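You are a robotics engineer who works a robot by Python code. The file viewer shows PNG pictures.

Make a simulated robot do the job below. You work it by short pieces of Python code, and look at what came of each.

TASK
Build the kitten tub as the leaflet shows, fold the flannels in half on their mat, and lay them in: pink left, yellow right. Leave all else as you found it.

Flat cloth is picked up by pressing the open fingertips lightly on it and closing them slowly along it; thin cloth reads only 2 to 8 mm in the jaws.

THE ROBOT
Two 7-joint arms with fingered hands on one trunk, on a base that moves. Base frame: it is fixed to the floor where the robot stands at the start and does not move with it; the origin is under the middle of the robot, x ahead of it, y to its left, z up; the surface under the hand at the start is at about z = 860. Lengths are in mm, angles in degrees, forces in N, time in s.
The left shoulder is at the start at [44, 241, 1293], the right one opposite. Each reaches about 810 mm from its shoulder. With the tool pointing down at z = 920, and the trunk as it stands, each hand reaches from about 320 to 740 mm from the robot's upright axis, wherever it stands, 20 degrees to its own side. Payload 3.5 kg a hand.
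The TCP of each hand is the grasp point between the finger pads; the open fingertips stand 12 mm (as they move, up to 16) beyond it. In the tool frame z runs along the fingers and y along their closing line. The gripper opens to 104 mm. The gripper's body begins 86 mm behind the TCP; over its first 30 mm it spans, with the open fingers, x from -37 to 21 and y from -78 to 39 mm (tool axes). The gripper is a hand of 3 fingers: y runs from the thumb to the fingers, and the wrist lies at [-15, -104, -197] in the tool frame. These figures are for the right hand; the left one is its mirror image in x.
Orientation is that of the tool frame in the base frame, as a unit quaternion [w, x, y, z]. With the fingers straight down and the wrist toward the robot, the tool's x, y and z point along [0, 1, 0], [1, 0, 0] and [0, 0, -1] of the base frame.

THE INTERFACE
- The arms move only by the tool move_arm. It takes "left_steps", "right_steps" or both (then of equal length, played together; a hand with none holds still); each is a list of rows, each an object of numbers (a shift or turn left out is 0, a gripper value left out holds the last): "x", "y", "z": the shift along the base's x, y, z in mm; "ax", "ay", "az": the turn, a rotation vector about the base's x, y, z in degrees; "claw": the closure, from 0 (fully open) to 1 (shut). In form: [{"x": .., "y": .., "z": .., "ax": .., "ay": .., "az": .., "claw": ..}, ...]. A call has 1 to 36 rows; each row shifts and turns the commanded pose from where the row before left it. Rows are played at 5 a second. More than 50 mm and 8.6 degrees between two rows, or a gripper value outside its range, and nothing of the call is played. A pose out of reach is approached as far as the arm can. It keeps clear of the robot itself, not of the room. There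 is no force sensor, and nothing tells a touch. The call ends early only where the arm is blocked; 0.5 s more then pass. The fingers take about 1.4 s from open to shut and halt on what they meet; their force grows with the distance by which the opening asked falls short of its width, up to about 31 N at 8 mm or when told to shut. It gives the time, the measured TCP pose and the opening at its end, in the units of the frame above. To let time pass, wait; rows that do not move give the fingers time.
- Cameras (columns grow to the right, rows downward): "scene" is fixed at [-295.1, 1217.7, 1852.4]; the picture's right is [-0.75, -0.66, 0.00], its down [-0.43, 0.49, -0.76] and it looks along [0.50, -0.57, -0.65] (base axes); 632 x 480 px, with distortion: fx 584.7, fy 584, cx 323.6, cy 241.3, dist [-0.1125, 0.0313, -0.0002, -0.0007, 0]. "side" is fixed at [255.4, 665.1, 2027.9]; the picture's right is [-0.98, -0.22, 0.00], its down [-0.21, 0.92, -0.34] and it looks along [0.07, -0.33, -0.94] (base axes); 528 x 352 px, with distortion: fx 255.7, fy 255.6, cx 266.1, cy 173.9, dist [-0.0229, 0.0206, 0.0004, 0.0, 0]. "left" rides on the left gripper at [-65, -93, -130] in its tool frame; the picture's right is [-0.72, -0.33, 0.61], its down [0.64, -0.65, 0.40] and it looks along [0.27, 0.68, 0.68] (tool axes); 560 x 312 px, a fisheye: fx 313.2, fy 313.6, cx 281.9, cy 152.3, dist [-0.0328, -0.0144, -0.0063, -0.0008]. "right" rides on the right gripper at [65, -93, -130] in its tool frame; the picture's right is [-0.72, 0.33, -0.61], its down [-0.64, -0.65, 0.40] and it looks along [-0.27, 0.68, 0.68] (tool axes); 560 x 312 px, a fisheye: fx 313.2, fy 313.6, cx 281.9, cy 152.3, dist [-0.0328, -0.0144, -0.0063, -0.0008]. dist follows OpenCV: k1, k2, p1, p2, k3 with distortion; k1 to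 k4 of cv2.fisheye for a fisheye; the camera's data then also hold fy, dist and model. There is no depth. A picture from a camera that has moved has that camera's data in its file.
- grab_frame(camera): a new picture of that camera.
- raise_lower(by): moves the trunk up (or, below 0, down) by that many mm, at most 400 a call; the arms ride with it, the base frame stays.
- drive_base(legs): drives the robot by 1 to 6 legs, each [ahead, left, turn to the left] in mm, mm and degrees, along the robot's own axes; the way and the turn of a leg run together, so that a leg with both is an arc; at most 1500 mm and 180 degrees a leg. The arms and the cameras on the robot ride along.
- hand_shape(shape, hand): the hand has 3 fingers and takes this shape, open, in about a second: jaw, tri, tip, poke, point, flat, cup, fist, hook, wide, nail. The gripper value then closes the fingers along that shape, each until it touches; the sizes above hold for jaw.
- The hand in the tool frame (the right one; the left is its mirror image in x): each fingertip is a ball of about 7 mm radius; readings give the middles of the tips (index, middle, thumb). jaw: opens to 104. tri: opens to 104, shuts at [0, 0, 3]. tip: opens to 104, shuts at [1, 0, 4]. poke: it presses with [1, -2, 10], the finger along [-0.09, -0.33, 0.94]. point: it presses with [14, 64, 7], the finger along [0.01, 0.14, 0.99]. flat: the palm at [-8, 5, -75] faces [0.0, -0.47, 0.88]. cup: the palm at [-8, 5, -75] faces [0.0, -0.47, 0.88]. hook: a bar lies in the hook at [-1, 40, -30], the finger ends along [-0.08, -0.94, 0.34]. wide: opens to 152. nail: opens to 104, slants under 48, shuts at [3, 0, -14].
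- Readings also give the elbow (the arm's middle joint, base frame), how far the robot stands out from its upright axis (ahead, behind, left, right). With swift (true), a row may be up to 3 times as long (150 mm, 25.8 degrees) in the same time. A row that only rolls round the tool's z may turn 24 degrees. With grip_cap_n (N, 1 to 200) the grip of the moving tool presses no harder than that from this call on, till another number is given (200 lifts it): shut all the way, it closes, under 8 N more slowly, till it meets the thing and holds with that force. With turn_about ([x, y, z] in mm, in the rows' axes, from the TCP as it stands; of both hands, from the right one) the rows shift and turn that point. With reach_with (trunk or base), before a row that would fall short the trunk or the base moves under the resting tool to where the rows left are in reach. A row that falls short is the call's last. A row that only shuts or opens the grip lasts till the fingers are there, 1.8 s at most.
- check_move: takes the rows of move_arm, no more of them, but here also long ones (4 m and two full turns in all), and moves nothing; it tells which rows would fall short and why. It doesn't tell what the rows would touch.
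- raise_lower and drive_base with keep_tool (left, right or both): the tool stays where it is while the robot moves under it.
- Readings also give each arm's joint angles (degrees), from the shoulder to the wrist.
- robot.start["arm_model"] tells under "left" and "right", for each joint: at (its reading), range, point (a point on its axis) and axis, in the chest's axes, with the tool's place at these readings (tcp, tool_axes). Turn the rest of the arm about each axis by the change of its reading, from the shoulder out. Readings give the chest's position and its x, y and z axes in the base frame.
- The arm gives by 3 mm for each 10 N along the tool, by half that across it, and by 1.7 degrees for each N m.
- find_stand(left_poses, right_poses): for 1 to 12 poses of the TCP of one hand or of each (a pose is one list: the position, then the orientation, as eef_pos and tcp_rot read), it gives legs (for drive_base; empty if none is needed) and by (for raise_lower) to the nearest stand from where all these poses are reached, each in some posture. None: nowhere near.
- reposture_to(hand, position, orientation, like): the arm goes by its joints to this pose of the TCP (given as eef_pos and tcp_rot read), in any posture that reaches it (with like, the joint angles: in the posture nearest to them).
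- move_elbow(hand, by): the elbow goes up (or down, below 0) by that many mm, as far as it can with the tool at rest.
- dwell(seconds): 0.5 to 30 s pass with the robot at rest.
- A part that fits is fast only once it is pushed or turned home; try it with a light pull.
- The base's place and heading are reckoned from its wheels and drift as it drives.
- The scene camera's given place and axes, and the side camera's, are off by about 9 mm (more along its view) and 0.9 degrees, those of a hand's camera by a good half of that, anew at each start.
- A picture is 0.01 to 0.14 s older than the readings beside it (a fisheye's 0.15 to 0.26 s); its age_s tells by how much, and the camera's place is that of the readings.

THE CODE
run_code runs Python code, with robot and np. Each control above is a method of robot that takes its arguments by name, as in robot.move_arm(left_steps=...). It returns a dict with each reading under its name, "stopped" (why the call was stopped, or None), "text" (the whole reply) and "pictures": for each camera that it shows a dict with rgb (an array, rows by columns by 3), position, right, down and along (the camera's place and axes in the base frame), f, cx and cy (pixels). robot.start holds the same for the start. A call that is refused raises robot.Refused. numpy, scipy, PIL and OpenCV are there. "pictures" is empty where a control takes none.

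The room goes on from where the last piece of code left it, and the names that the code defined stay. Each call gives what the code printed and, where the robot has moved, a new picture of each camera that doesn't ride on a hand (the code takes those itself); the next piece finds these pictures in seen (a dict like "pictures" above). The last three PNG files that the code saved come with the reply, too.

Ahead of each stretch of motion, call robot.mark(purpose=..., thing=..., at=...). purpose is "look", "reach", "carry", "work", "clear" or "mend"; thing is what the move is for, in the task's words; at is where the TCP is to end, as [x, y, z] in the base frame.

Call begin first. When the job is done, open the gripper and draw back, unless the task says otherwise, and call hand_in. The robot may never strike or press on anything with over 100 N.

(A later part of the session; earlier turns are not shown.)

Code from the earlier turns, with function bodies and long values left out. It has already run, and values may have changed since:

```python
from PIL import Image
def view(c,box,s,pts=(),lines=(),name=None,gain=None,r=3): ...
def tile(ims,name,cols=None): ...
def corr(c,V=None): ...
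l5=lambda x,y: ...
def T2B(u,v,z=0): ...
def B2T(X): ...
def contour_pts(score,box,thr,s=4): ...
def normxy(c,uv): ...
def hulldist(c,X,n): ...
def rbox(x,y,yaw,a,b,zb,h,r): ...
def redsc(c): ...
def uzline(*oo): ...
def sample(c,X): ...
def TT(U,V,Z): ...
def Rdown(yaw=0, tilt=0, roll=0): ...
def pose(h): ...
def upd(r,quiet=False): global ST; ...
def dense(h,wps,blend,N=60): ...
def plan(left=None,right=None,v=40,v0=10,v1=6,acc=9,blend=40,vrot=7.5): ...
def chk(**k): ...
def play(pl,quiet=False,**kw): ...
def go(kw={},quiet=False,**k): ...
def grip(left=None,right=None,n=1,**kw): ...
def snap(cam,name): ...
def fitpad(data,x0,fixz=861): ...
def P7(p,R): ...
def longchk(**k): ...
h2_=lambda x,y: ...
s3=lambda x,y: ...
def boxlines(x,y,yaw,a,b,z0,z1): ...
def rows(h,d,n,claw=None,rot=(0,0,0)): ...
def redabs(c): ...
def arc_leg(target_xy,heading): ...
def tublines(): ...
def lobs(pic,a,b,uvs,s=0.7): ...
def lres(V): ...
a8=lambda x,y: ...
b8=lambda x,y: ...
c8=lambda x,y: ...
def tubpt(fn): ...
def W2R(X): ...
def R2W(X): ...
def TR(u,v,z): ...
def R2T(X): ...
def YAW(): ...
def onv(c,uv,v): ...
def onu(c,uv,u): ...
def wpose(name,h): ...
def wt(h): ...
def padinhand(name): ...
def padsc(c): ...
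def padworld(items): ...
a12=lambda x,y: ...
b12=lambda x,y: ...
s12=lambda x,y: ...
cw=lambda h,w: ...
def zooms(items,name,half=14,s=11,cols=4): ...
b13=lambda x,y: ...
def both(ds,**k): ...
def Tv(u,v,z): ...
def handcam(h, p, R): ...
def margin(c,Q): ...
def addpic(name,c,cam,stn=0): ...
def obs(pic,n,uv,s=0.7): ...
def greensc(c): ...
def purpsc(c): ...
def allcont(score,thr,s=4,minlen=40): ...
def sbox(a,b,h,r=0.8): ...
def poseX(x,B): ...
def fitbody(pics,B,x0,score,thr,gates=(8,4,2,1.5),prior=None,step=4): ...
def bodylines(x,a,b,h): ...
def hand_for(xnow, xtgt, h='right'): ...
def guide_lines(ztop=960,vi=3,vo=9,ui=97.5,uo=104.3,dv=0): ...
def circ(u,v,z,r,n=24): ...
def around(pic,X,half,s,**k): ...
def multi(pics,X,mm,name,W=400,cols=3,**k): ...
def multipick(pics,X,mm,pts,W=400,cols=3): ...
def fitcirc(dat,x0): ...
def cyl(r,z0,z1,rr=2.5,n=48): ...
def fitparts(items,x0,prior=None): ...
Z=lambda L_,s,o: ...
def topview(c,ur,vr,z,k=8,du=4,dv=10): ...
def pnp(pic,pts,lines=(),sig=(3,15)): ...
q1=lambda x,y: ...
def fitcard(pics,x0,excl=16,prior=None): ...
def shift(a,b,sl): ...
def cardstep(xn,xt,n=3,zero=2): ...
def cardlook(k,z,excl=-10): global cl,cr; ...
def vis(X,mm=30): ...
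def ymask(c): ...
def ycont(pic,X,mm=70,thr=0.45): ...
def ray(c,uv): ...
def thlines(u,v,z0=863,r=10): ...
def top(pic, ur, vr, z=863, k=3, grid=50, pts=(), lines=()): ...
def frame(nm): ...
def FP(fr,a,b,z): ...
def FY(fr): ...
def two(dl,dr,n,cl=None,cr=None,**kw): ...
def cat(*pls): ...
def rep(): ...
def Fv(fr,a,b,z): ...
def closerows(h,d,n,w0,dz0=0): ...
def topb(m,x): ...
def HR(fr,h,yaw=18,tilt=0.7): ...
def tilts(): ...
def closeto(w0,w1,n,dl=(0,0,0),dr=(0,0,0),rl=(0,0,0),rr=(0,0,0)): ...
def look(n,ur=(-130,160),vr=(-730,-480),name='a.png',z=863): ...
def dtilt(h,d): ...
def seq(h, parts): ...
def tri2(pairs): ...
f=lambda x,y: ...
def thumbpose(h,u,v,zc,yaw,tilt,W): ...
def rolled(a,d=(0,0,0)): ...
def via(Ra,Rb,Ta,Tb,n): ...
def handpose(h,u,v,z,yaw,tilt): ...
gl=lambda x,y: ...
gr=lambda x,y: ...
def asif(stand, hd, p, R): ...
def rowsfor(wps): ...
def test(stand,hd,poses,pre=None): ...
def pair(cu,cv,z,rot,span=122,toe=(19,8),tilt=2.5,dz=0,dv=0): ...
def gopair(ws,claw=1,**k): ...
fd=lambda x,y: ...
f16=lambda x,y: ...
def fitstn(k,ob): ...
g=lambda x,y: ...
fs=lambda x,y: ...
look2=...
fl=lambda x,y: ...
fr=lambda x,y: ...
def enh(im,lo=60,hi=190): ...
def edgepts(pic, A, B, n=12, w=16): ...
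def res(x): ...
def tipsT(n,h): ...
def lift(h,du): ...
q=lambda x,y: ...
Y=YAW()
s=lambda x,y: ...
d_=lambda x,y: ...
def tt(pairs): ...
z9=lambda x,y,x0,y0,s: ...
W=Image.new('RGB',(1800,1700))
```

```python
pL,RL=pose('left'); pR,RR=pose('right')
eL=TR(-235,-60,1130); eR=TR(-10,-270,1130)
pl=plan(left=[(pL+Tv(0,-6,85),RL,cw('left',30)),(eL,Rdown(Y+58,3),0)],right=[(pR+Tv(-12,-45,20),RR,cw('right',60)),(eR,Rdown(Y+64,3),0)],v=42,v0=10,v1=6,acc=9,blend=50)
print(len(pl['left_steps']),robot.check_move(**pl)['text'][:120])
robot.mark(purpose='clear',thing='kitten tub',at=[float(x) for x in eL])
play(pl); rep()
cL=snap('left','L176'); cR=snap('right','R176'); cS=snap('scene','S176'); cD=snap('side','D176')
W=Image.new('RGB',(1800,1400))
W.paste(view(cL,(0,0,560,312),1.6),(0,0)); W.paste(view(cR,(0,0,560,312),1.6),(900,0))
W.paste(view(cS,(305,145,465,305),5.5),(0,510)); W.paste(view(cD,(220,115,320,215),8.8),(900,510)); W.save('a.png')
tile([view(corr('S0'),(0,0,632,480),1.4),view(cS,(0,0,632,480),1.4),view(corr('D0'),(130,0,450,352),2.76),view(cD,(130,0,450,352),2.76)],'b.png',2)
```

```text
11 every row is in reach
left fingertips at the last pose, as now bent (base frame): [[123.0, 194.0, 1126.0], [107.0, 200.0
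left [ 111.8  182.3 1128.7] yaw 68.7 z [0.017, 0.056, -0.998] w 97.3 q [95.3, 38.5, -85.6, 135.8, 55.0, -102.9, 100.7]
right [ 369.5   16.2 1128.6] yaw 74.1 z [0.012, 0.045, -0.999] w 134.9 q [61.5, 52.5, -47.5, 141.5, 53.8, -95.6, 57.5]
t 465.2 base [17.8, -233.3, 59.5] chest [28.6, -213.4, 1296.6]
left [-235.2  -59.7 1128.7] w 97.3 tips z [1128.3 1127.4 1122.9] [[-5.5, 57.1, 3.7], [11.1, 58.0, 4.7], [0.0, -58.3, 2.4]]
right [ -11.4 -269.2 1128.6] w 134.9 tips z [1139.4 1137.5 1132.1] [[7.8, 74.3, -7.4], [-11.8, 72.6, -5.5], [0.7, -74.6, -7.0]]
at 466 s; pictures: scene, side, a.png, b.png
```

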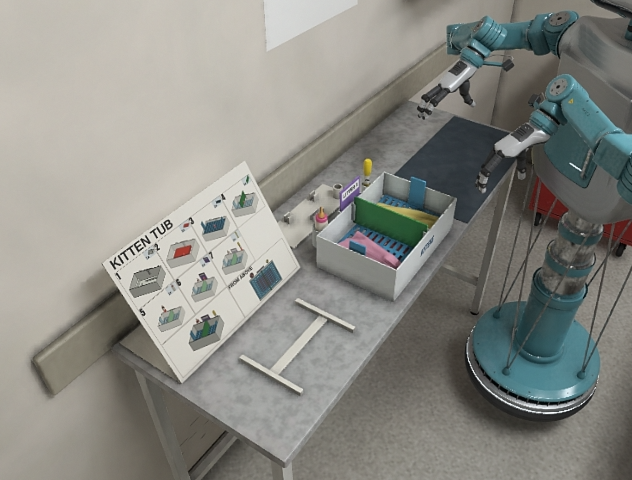

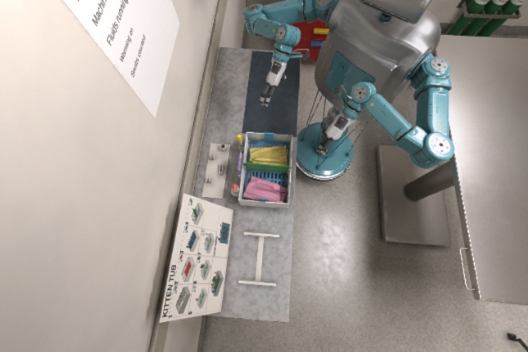

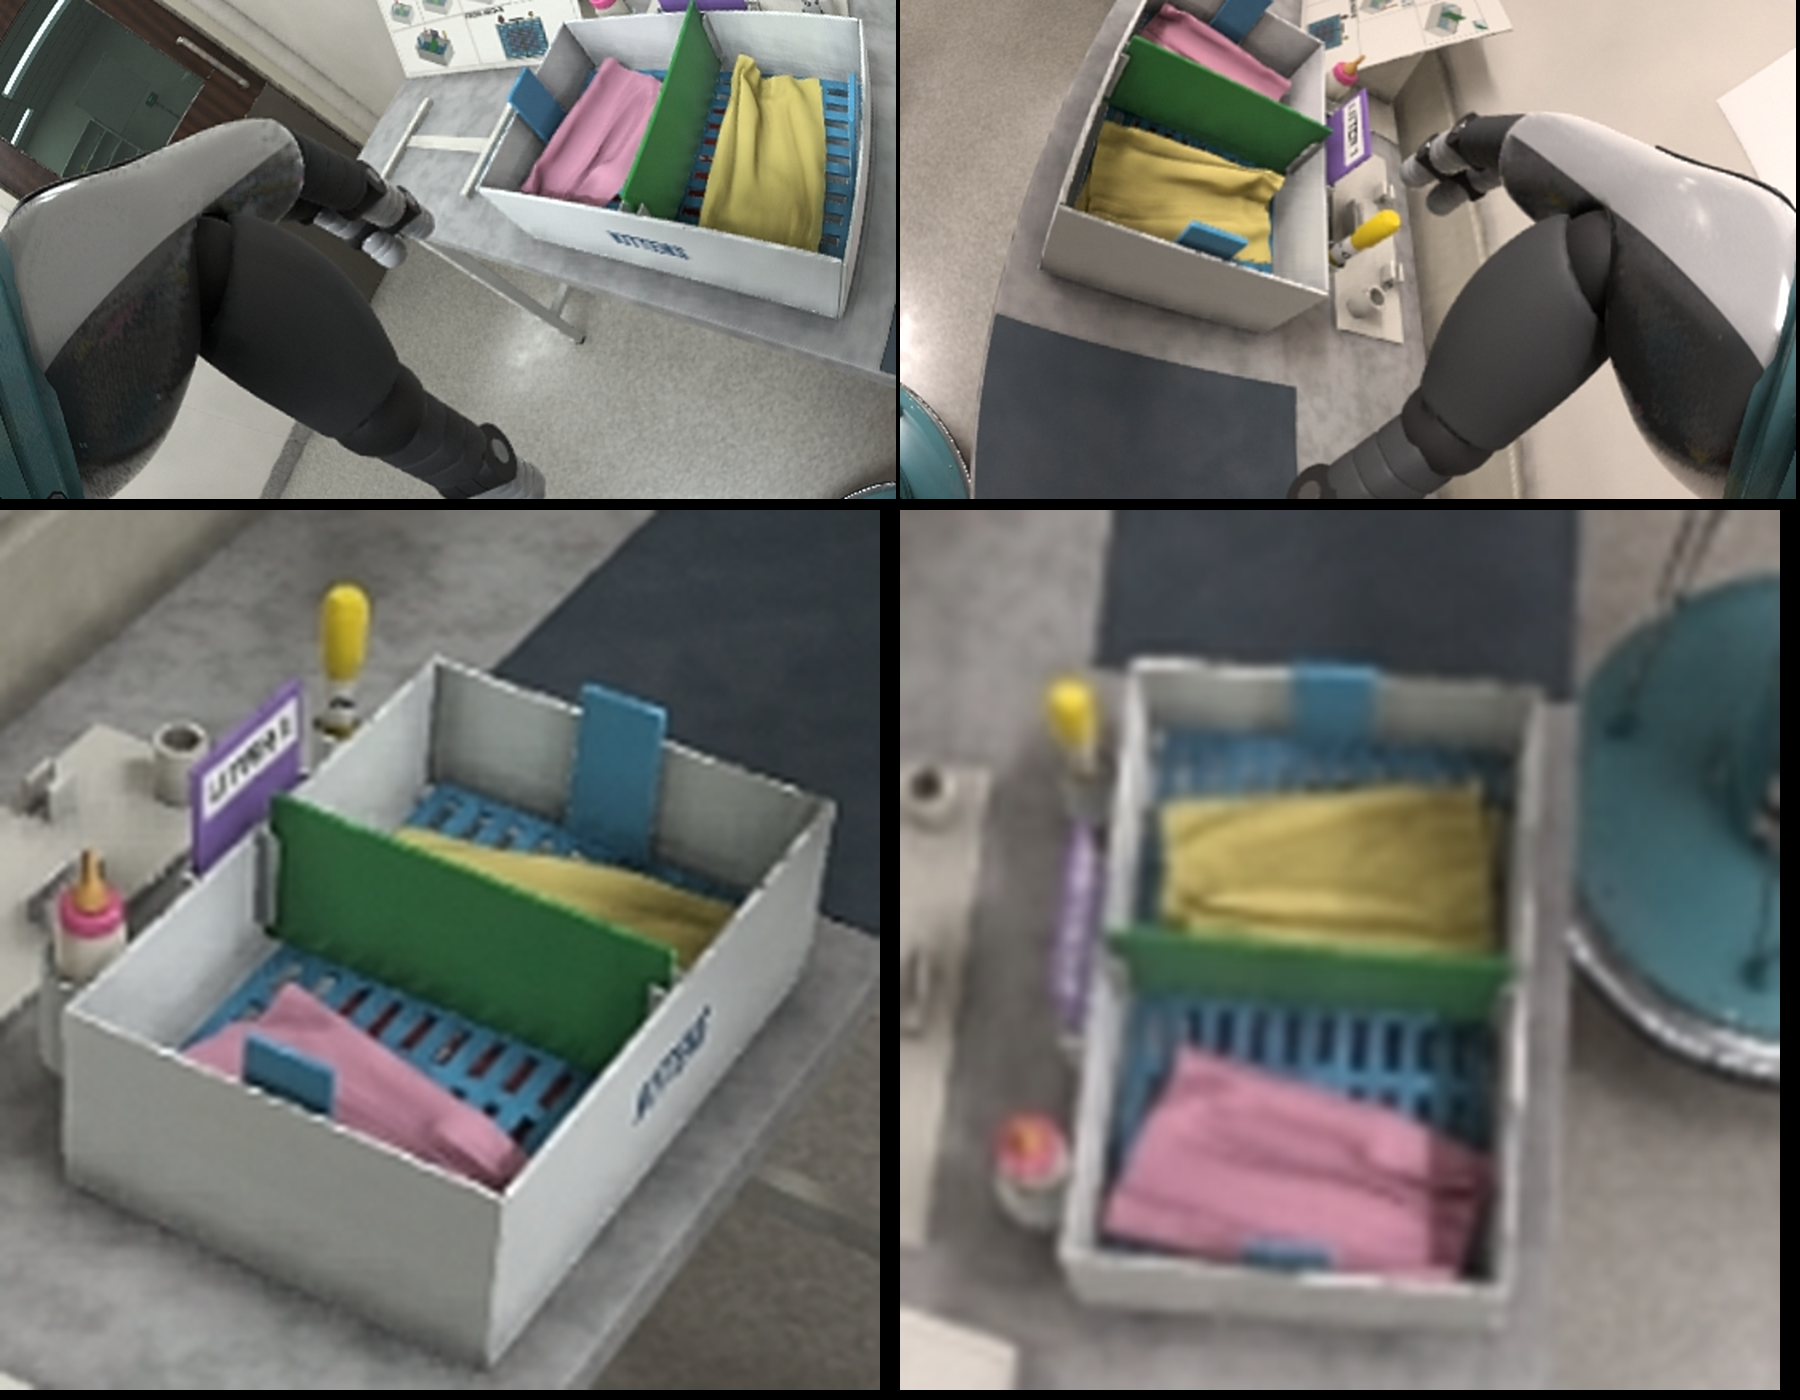

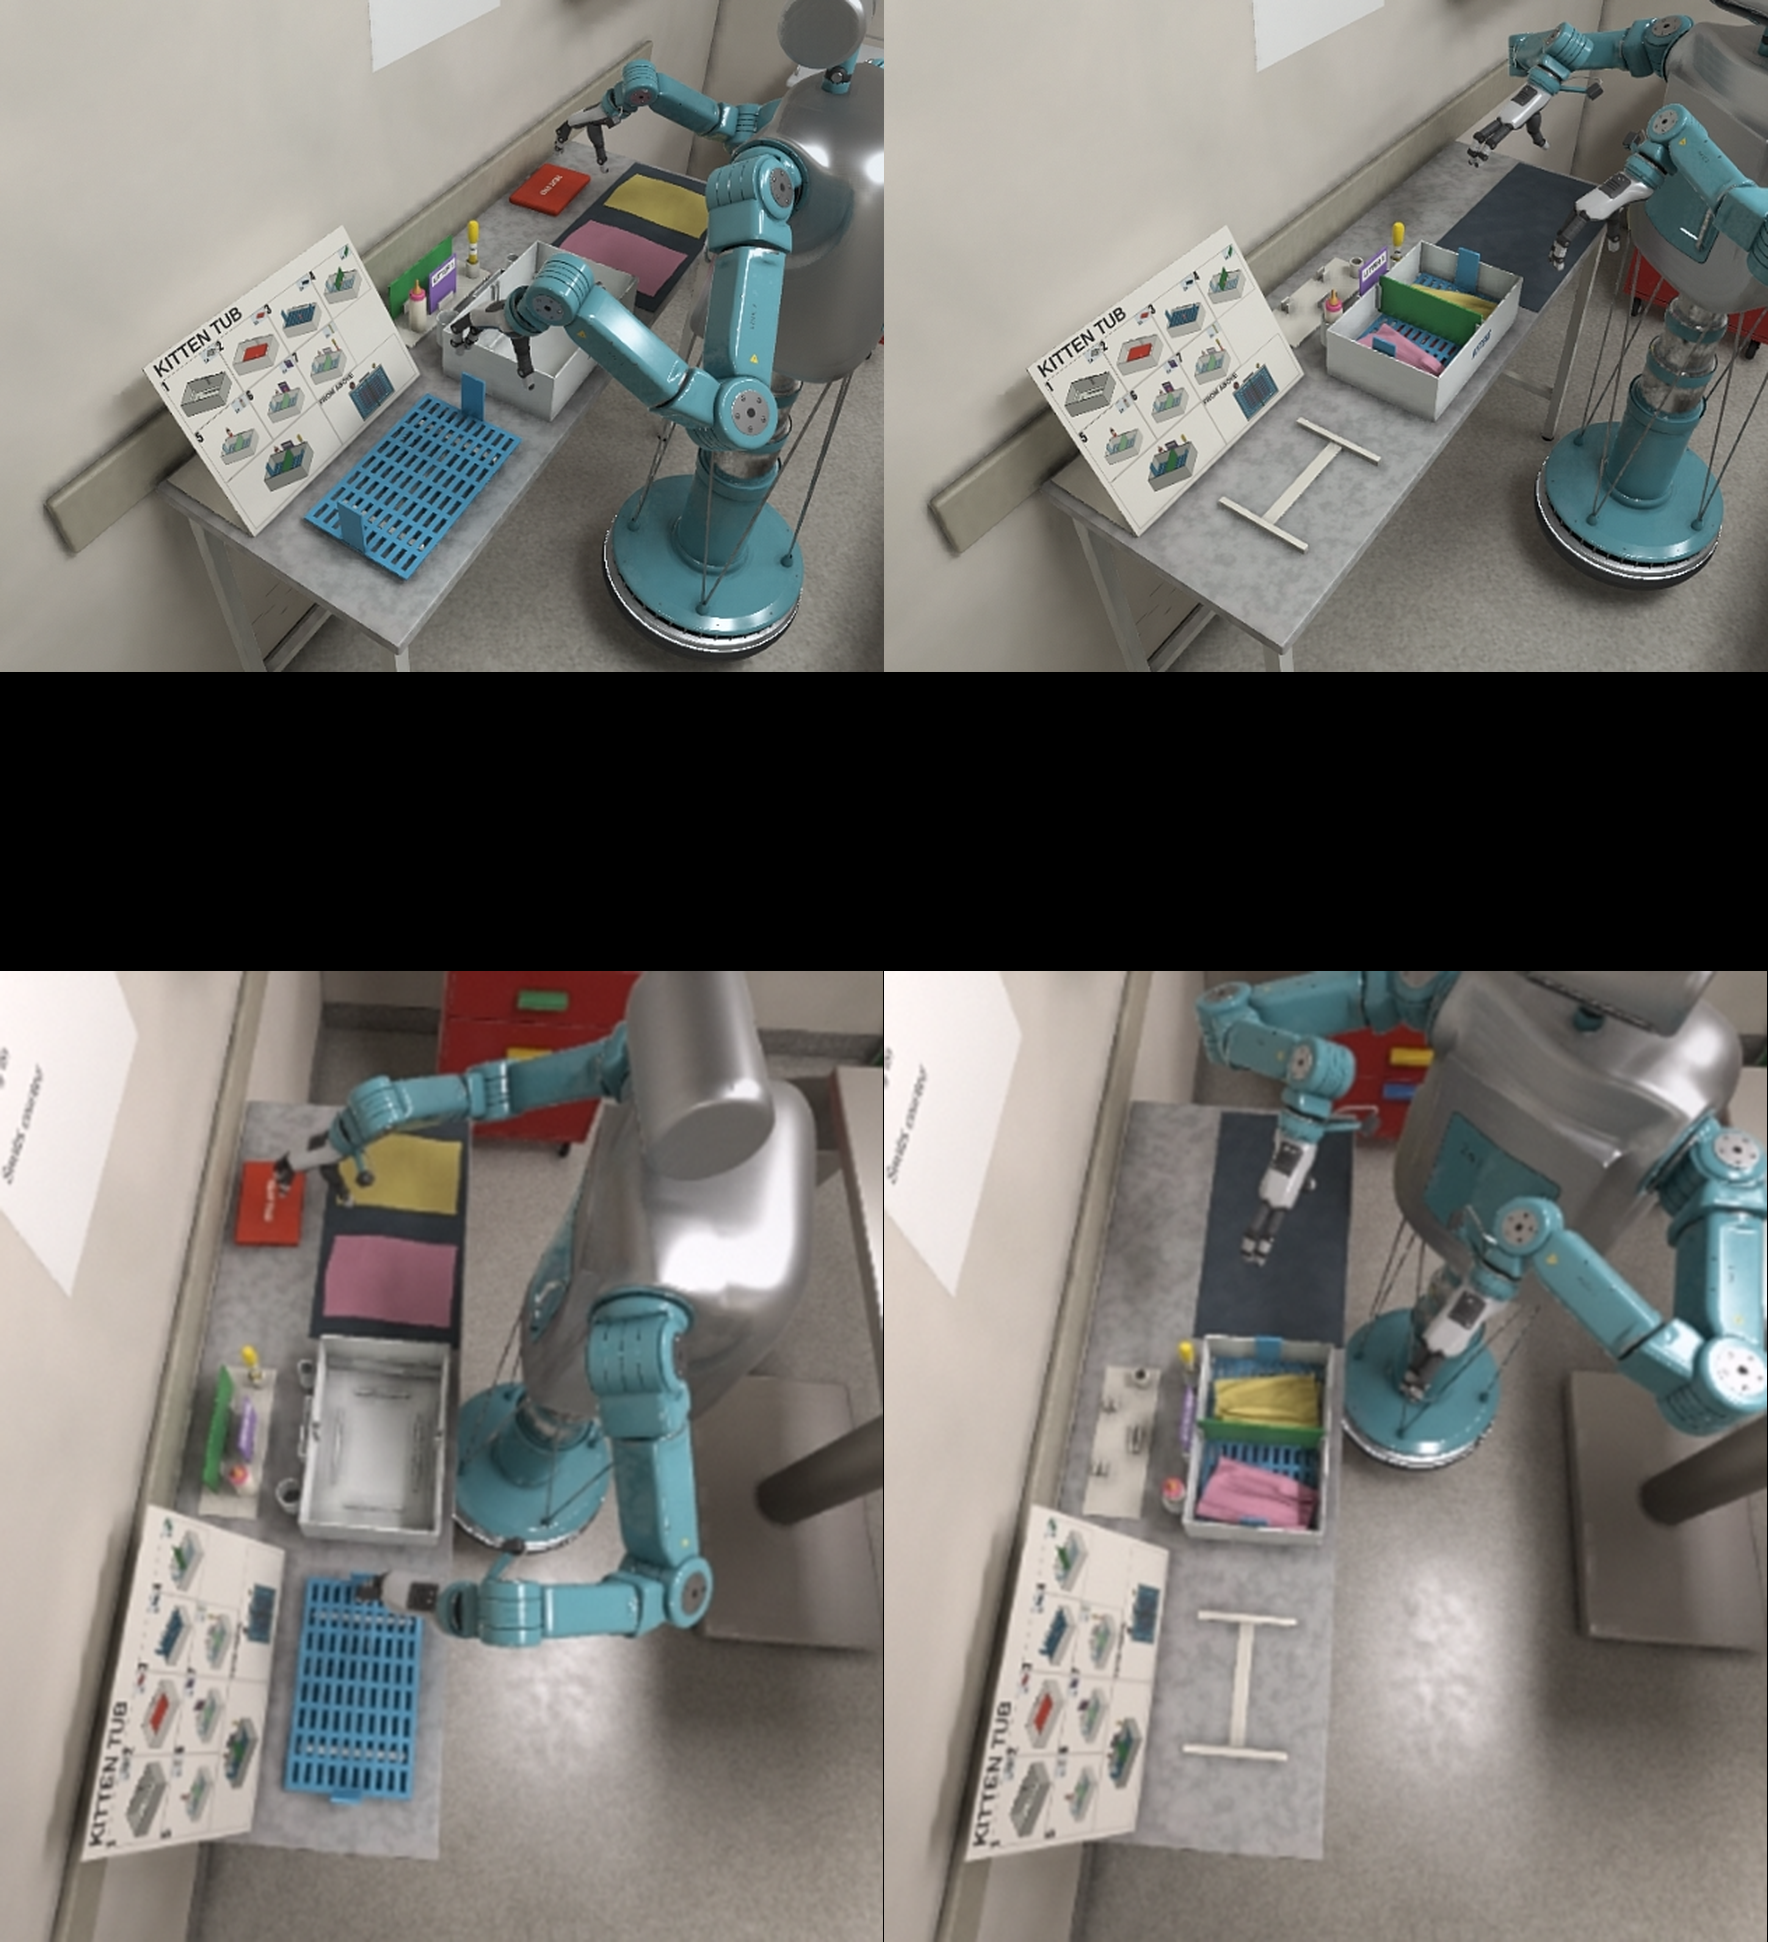

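Request:
hand_in()

```text
Handed in.
```

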